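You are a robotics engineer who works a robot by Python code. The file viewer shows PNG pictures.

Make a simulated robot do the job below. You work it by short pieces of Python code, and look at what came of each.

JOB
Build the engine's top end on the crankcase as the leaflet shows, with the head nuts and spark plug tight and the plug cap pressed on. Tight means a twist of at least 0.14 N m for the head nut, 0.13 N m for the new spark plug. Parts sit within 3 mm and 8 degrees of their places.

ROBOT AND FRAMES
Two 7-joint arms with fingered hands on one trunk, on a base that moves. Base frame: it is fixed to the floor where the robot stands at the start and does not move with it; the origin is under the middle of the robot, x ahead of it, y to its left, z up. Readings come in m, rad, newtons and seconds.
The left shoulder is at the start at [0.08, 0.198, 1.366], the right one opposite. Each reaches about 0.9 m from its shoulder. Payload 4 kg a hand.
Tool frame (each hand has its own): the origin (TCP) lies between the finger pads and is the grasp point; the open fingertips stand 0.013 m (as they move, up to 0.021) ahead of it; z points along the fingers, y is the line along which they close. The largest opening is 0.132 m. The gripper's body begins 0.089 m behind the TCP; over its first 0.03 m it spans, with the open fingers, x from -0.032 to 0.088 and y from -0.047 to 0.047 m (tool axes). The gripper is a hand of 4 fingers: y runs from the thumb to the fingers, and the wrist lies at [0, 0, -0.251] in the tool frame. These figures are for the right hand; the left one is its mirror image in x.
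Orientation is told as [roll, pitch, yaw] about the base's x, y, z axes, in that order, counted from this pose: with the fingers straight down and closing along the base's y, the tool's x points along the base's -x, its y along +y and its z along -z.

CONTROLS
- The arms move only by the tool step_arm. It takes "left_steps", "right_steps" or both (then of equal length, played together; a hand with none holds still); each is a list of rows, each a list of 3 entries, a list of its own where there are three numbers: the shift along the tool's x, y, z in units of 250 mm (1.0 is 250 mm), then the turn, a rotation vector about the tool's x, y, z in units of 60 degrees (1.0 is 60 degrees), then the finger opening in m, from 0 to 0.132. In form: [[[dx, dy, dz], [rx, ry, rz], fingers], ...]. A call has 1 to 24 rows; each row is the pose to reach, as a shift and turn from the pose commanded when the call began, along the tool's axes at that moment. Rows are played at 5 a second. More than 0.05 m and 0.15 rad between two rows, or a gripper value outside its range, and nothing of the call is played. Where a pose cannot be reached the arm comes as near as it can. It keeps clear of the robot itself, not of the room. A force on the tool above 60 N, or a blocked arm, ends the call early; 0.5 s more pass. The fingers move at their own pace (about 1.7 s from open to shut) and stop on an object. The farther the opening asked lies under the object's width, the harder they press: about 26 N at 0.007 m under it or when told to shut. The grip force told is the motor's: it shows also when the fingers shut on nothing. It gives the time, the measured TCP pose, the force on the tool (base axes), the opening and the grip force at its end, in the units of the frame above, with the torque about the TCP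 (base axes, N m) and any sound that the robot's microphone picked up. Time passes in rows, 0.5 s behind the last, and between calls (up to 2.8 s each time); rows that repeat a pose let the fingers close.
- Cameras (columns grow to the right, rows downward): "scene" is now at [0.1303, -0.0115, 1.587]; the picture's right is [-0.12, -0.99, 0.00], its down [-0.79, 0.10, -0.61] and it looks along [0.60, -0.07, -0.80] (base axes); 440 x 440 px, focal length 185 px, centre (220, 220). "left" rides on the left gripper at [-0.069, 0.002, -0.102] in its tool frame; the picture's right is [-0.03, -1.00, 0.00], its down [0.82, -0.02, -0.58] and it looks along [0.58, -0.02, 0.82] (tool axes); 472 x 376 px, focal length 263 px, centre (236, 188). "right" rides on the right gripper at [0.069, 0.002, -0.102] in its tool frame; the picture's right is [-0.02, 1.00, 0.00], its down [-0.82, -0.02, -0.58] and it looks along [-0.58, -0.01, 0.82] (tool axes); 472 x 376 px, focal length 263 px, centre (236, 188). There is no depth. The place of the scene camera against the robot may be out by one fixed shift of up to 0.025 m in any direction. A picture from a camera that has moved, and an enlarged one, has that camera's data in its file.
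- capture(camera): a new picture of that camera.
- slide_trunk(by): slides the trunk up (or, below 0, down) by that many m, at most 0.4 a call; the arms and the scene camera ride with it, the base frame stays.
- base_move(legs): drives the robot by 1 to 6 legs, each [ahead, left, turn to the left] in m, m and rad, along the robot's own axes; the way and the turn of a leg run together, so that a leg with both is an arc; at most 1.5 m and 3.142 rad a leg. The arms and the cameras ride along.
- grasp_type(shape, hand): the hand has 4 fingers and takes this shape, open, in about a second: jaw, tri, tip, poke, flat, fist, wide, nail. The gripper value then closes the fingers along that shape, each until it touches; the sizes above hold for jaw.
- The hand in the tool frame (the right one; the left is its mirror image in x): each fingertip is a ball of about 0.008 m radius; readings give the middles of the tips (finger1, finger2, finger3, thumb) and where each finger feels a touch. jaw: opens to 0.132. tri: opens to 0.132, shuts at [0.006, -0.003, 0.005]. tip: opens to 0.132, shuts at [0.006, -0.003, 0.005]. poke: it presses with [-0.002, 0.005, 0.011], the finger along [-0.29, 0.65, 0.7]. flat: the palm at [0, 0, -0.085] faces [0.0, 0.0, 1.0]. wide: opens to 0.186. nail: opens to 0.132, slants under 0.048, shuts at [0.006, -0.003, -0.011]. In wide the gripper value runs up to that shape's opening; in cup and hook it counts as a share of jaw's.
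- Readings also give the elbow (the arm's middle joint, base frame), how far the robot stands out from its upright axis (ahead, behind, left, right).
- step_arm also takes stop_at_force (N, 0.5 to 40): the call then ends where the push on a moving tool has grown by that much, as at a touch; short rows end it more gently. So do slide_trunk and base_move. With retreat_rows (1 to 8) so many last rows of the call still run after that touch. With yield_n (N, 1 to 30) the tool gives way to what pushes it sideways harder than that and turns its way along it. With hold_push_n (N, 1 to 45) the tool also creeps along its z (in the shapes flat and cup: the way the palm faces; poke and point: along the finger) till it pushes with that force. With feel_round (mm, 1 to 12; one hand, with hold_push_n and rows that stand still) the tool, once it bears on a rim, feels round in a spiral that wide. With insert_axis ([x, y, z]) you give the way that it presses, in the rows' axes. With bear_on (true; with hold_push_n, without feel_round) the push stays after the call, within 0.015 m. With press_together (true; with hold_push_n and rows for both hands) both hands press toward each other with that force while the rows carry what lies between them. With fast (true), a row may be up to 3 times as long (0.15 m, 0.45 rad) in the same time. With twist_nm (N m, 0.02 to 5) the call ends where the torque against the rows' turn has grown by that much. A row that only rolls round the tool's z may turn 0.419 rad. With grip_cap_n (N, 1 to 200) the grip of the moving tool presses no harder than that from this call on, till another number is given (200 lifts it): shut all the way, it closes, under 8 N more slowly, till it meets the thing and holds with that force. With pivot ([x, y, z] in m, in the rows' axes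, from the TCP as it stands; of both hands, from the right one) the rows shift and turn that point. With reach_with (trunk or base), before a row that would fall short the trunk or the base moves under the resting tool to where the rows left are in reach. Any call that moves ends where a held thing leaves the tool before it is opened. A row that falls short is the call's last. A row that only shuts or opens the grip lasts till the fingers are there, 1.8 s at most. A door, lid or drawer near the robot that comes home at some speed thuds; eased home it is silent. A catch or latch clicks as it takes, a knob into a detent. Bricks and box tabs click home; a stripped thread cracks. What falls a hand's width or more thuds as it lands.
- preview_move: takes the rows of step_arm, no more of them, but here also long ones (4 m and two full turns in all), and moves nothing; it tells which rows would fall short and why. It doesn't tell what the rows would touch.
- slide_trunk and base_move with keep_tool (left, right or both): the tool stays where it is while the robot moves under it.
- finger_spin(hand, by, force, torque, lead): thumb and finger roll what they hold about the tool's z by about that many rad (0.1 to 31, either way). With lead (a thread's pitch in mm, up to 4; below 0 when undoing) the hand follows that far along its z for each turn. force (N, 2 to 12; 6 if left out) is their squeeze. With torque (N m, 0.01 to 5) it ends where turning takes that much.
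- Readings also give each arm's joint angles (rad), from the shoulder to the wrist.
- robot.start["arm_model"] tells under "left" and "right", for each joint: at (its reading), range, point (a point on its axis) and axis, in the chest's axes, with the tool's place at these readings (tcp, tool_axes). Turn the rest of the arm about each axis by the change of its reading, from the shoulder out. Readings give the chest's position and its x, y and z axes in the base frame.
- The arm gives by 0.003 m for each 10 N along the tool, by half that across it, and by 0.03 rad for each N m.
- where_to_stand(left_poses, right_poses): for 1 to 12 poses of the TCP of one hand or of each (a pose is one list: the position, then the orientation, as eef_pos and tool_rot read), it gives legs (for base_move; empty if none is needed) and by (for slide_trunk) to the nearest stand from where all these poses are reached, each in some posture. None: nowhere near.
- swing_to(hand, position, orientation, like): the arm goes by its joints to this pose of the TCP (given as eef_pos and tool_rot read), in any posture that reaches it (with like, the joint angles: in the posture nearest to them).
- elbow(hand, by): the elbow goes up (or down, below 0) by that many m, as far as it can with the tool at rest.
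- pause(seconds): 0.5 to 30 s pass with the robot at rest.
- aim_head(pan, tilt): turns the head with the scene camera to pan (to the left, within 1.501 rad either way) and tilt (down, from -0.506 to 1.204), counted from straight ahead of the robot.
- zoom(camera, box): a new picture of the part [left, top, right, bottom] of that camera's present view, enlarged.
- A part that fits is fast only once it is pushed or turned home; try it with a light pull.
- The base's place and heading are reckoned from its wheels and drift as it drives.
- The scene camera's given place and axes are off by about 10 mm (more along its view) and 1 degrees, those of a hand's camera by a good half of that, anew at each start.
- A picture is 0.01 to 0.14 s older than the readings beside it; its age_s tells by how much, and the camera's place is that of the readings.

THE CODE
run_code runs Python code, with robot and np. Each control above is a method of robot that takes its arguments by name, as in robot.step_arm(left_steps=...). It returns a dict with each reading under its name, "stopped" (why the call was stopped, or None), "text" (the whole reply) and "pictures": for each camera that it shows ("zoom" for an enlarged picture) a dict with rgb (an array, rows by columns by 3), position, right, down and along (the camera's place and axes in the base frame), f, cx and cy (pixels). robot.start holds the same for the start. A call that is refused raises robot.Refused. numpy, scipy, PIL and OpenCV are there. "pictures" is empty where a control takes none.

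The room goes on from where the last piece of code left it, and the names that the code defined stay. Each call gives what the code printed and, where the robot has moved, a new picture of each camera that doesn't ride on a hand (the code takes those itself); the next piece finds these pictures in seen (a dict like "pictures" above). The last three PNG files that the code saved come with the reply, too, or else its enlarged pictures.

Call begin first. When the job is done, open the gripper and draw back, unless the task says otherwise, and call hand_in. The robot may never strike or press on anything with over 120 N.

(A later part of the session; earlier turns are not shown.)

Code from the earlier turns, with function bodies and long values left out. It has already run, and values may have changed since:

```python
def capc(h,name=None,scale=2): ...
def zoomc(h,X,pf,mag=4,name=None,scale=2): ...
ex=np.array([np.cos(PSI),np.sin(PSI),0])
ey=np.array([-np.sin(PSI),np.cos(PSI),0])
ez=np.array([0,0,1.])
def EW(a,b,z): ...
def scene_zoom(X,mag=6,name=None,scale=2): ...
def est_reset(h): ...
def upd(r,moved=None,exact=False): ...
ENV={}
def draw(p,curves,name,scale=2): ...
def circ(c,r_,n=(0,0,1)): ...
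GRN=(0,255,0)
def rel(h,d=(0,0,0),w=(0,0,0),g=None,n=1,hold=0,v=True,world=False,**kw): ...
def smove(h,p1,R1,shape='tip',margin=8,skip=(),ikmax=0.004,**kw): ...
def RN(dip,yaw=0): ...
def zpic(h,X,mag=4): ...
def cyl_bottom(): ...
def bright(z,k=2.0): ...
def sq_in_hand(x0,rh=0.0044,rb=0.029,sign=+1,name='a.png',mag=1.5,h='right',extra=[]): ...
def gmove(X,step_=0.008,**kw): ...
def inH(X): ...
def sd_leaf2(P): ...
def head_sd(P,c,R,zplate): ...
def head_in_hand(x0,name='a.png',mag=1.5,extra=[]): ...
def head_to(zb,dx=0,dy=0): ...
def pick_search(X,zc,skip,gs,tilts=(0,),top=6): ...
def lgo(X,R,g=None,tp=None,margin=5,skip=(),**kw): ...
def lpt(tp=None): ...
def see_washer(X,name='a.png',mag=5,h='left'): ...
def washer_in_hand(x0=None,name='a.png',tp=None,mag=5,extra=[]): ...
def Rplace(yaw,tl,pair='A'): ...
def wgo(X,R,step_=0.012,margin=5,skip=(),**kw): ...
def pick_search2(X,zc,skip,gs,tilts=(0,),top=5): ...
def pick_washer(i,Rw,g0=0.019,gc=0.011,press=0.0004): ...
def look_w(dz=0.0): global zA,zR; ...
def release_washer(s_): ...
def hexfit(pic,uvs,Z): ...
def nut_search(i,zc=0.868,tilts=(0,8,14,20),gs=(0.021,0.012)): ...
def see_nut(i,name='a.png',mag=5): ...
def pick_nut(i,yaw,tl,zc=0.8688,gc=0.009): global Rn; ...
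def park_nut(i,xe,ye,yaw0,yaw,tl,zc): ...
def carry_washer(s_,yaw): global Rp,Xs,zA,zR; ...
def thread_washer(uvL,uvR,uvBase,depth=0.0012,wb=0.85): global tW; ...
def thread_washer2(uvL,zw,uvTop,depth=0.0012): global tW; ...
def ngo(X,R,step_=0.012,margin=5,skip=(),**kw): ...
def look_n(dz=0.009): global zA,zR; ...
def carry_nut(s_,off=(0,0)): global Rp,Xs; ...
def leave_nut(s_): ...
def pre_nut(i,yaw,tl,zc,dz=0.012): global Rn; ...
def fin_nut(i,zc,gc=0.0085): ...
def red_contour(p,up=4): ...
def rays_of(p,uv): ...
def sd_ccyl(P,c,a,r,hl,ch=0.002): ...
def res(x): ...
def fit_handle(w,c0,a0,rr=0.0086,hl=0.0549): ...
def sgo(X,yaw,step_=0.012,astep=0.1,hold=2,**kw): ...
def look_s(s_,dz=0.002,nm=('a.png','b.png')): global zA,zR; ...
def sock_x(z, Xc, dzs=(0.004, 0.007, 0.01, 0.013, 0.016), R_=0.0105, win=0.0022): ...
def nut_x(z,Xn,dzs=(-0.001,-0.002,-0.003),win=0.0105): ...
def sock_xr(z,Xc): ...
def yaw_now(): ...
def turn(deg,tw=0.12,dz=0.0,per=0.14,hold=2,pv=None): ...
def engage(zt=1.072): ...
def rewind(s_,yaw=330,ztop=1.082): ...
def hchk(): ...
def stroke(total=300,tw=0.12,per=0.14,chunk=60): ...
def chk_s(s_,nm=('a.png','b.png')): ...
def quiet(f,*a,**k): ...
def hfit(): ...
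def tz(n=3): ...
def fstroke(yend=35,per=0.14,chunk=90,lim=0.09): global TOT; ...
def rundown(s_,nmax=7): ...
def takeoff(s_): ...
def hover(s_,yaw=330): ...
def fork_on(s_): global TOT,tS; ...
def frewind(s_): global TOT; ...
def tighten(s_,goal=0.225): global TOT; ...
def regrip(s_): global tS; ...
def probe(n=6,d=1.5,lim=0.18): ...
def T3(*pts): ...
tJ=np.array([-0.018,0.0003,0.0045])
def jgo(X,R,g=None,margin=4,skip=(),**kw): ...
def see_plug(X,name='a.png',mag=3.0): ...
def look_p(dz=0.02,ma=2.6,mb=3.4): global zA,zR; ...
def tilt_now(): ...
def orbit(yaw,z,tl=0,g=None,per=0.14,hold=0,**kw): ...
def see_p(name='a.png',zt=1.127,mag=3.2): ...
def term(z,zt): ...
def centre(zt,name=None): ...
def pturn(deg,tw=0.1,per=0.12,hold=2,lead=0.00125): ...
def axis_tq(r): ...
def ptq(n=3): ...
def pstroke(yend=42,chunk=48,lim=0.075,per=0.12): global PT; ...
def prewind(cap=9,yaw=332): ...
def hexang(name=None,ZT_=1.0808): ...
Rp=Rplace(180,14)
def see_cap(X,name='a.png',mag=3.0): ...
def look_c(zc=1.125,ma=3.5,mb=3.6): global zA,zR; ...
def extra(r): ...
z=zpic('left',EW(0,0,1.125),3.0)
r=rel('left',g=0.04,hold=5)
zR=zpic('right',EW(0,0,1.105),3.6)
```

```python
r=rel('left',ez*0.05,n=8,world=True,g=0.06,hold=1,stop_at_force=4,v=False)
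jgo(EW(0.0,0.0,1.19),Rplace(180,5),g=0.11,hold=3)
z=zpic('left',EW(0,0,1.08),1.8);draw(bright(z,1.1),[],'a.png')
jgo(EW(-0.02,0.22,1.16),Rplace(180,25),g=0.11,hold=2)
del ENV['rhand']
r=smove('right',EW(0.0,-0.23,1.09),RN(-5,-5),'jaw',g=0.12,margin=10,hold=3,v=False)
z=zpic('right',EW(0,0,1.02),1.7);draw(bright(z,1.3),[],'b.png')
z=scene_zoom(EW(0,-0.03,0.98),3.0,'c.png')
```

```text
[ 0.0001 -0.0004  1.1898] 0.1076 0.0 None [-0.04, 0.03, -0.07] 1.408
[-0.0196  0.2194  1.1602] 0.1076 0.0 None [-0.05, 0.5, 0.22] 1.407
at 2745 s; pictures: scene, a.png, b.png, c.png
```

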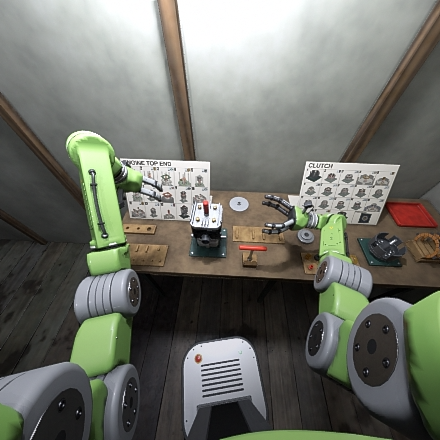

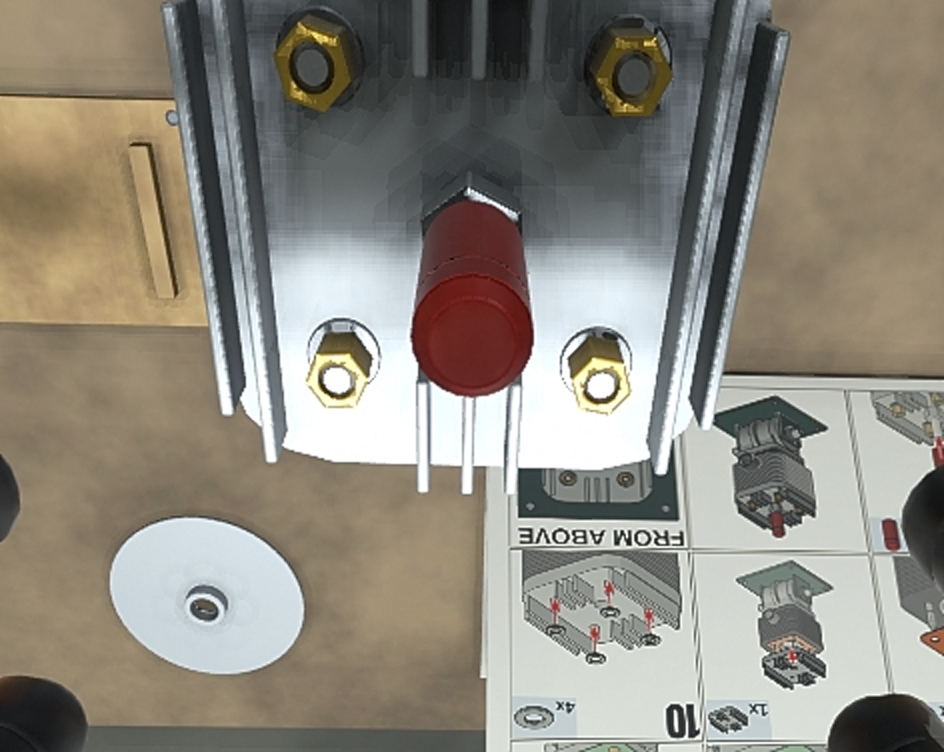

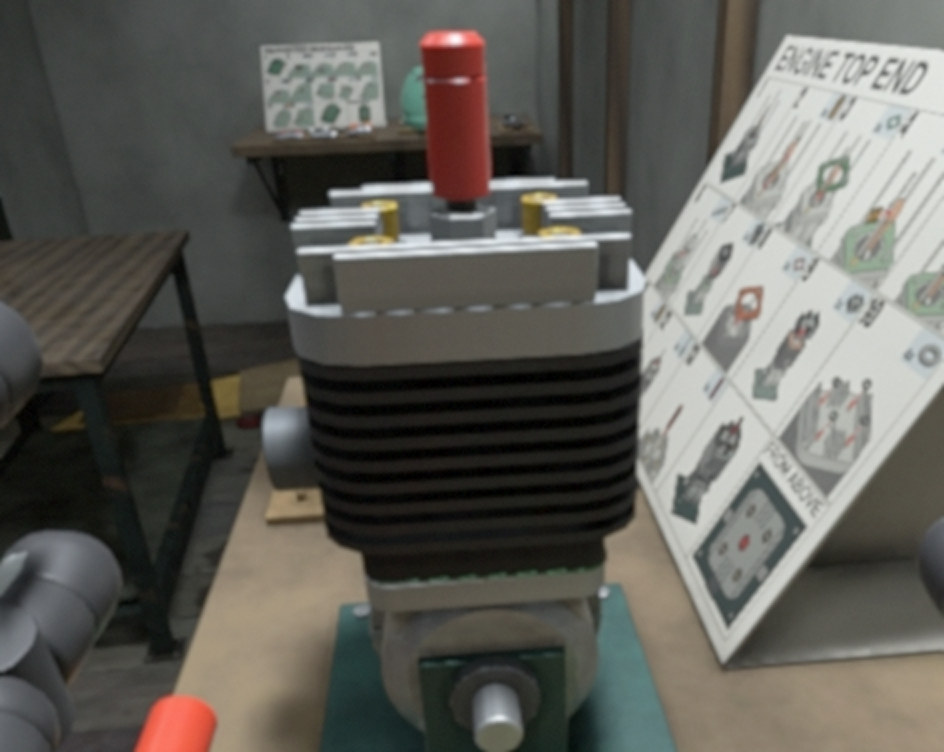

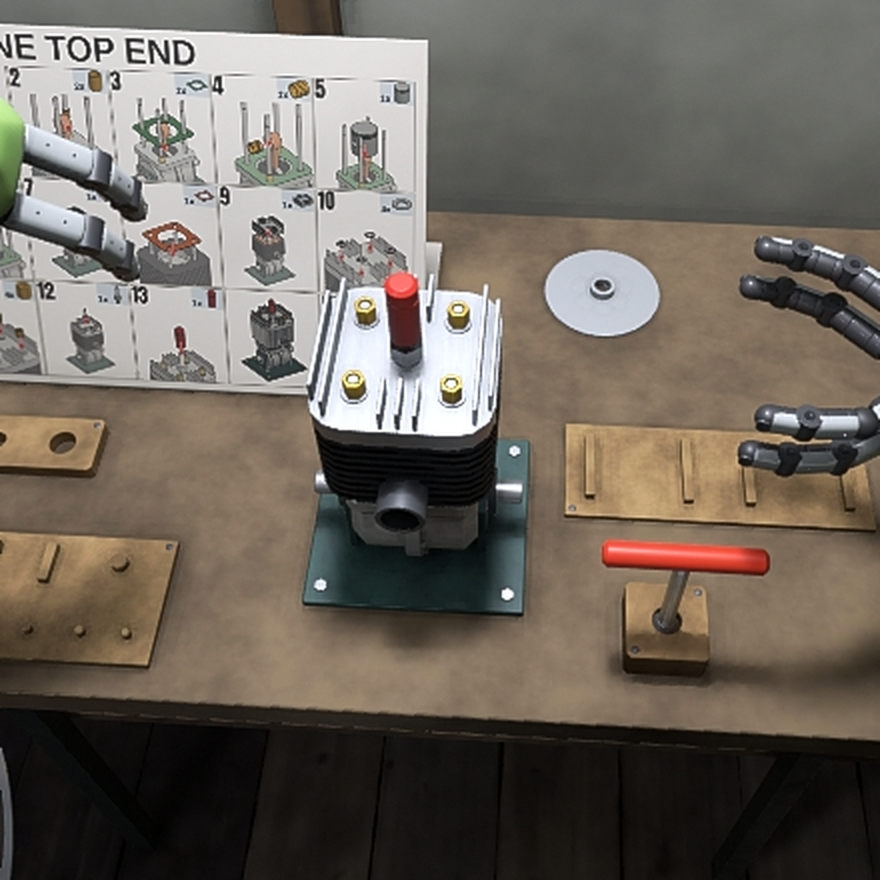

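```python
jgo(EW(0.03,0.17,1.0),Rplace(180,35),g=0.12,hold=2,margin=15)
pf=capc('left','c.png')
z=zoomc('left',EW(0.145,0.125,0.915),pf,4.5);draw(bright(z,1.0),[],'a.png')
z=zoomc('left',EW(0.145,0.205,0.915),pf,4.5);draw(bright(z,1.0),[],'b.png')
```

```text
[0.03   0.1712 0.9994] 0.1193 0.1 None [0.48, 0.25, -0.61] 1.404
at 2747 s; pictures: scene, c.png, a.png, b.png
```

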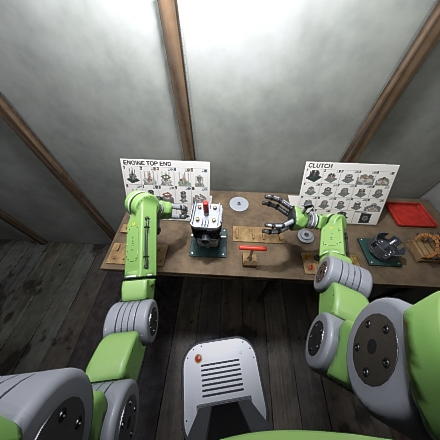

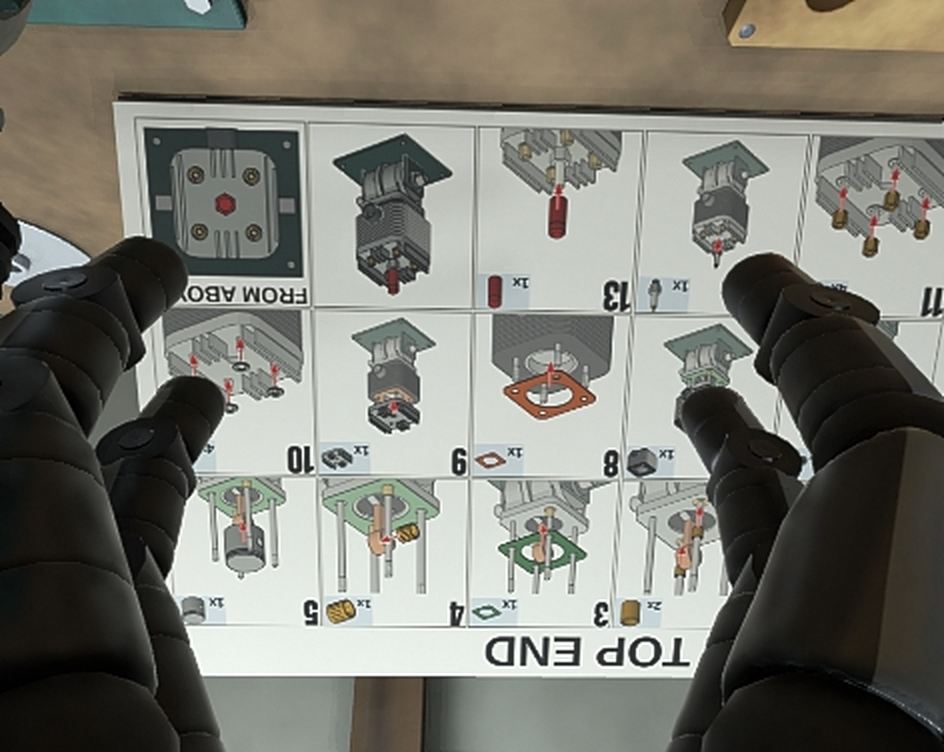

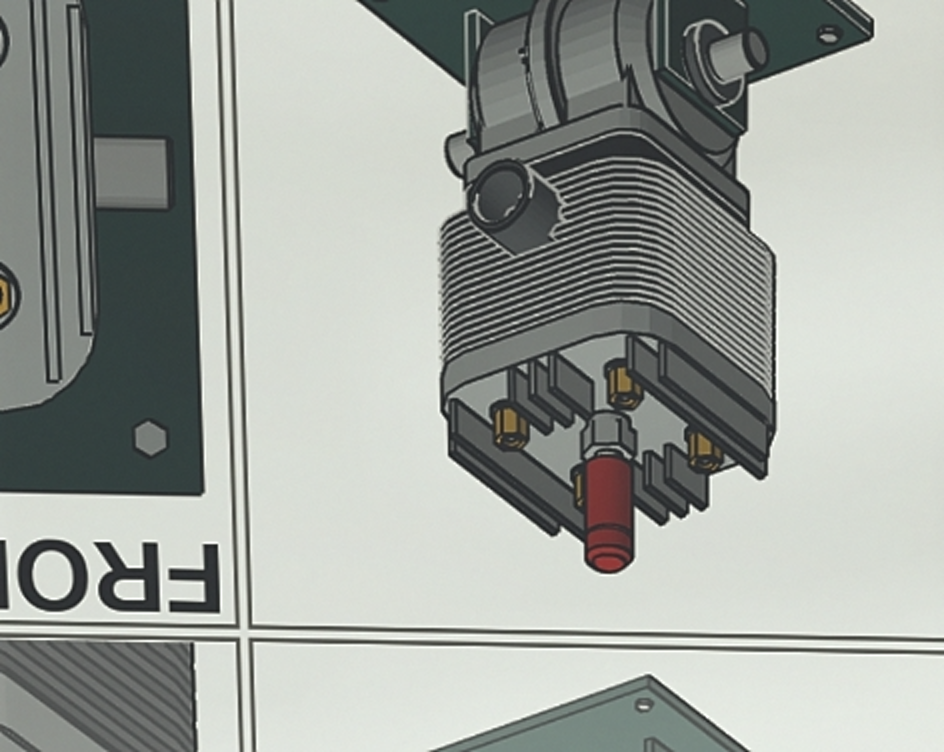

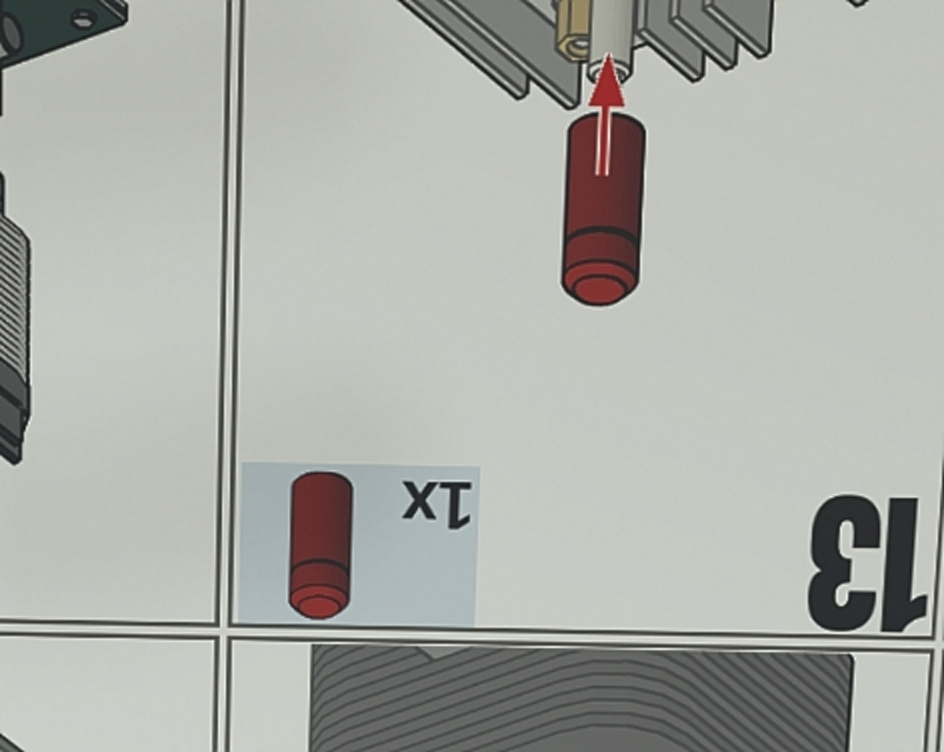

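```python
jgo(EW(-0.06,0.24,1.08),Rplace(180,20),g=0.13,hold=1,margin=15)
jgo(EW(-0.12,0.30,1.10),Rplace(180,15),g=0.13,hold=2,margin=15)
r=smove('right',EW(-0.02,-0.29,1.13),RN(-5,-18),'jaw',g=0.13,margin=15,hold=3)
r=robot.pause(seconds=3);upd(r);print(extra(r),r['left_gripper_width'],r['right_gripper_width'],r['left_mean force'],r['right_mean force'])
z=scene_zoom(EW(0,0.05,0.95),2.0,'a.png')
z=scene_zoom(EW(0,0,1.04),6.0,'b.png')
```

```text
[-0.0608  0.24    1.0805] 0.129 0.1 None None 1.404
[-0.1204  0.3     1.0999] 0.129 0.0 None [-0.6, 0.64, 0.05] 1.404
right est [ 0.5498 -0.2869  1.1301] rpy [3.126 1.483 1.051] F [-0.2, -0.1, -0.6] T [-0.01, 0.02, 0.0] w 0.1308 gf 0.1 q [0.785, -0.159, 1.203, 0.398, 2.515, -2.37, 0.773]
  | left_mean force: [0.26, 0.03, -0.12]
  | right_mean force: [0.06, -0.25, 0.29]
  | stops so far: 3, the hardest at 115 N
['stops so far: 3, the hardest at 115 N'] 0.129 0.1308 [-0.06, -0.05, 0.03] [-0.02, 0.31, 0.11]
at 2754 s; pictures: scene, a.png, b.png
```

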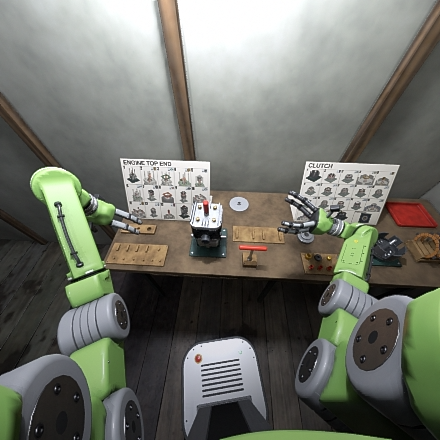

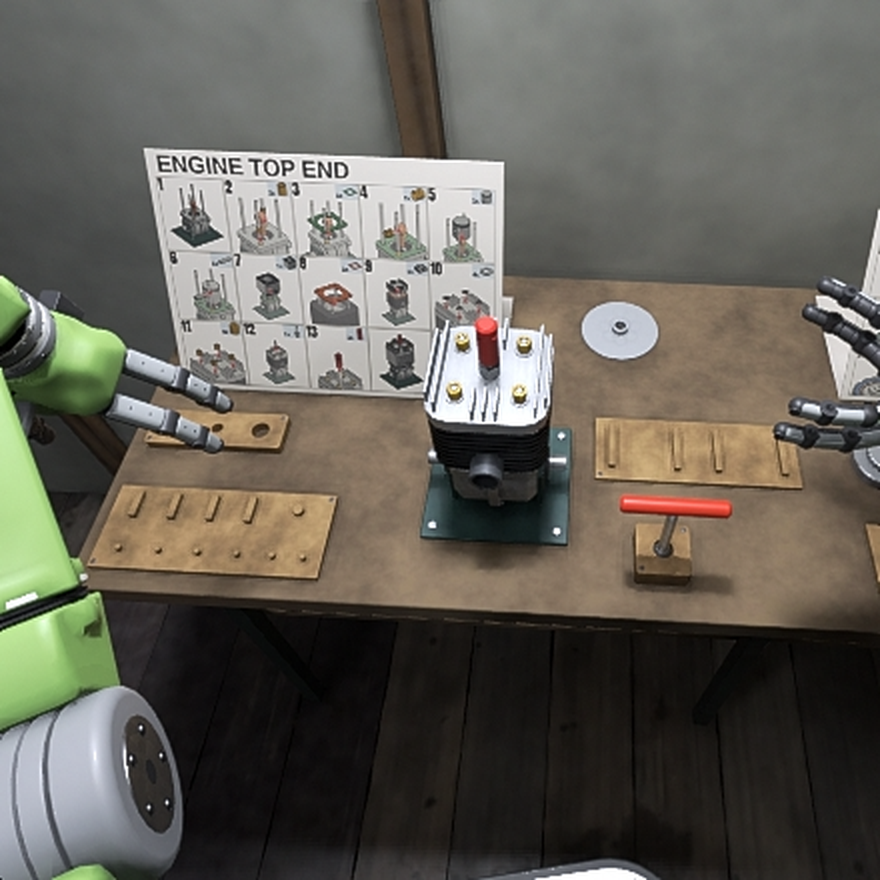

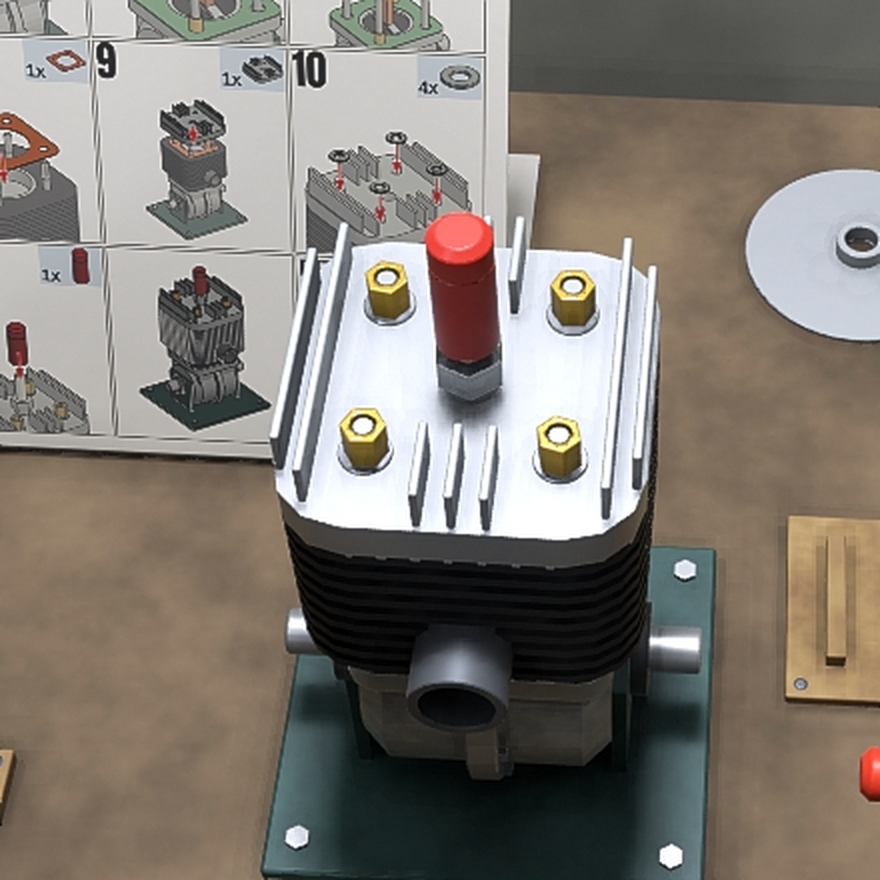

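Request:
hand_in()

```text
Handed in.
```

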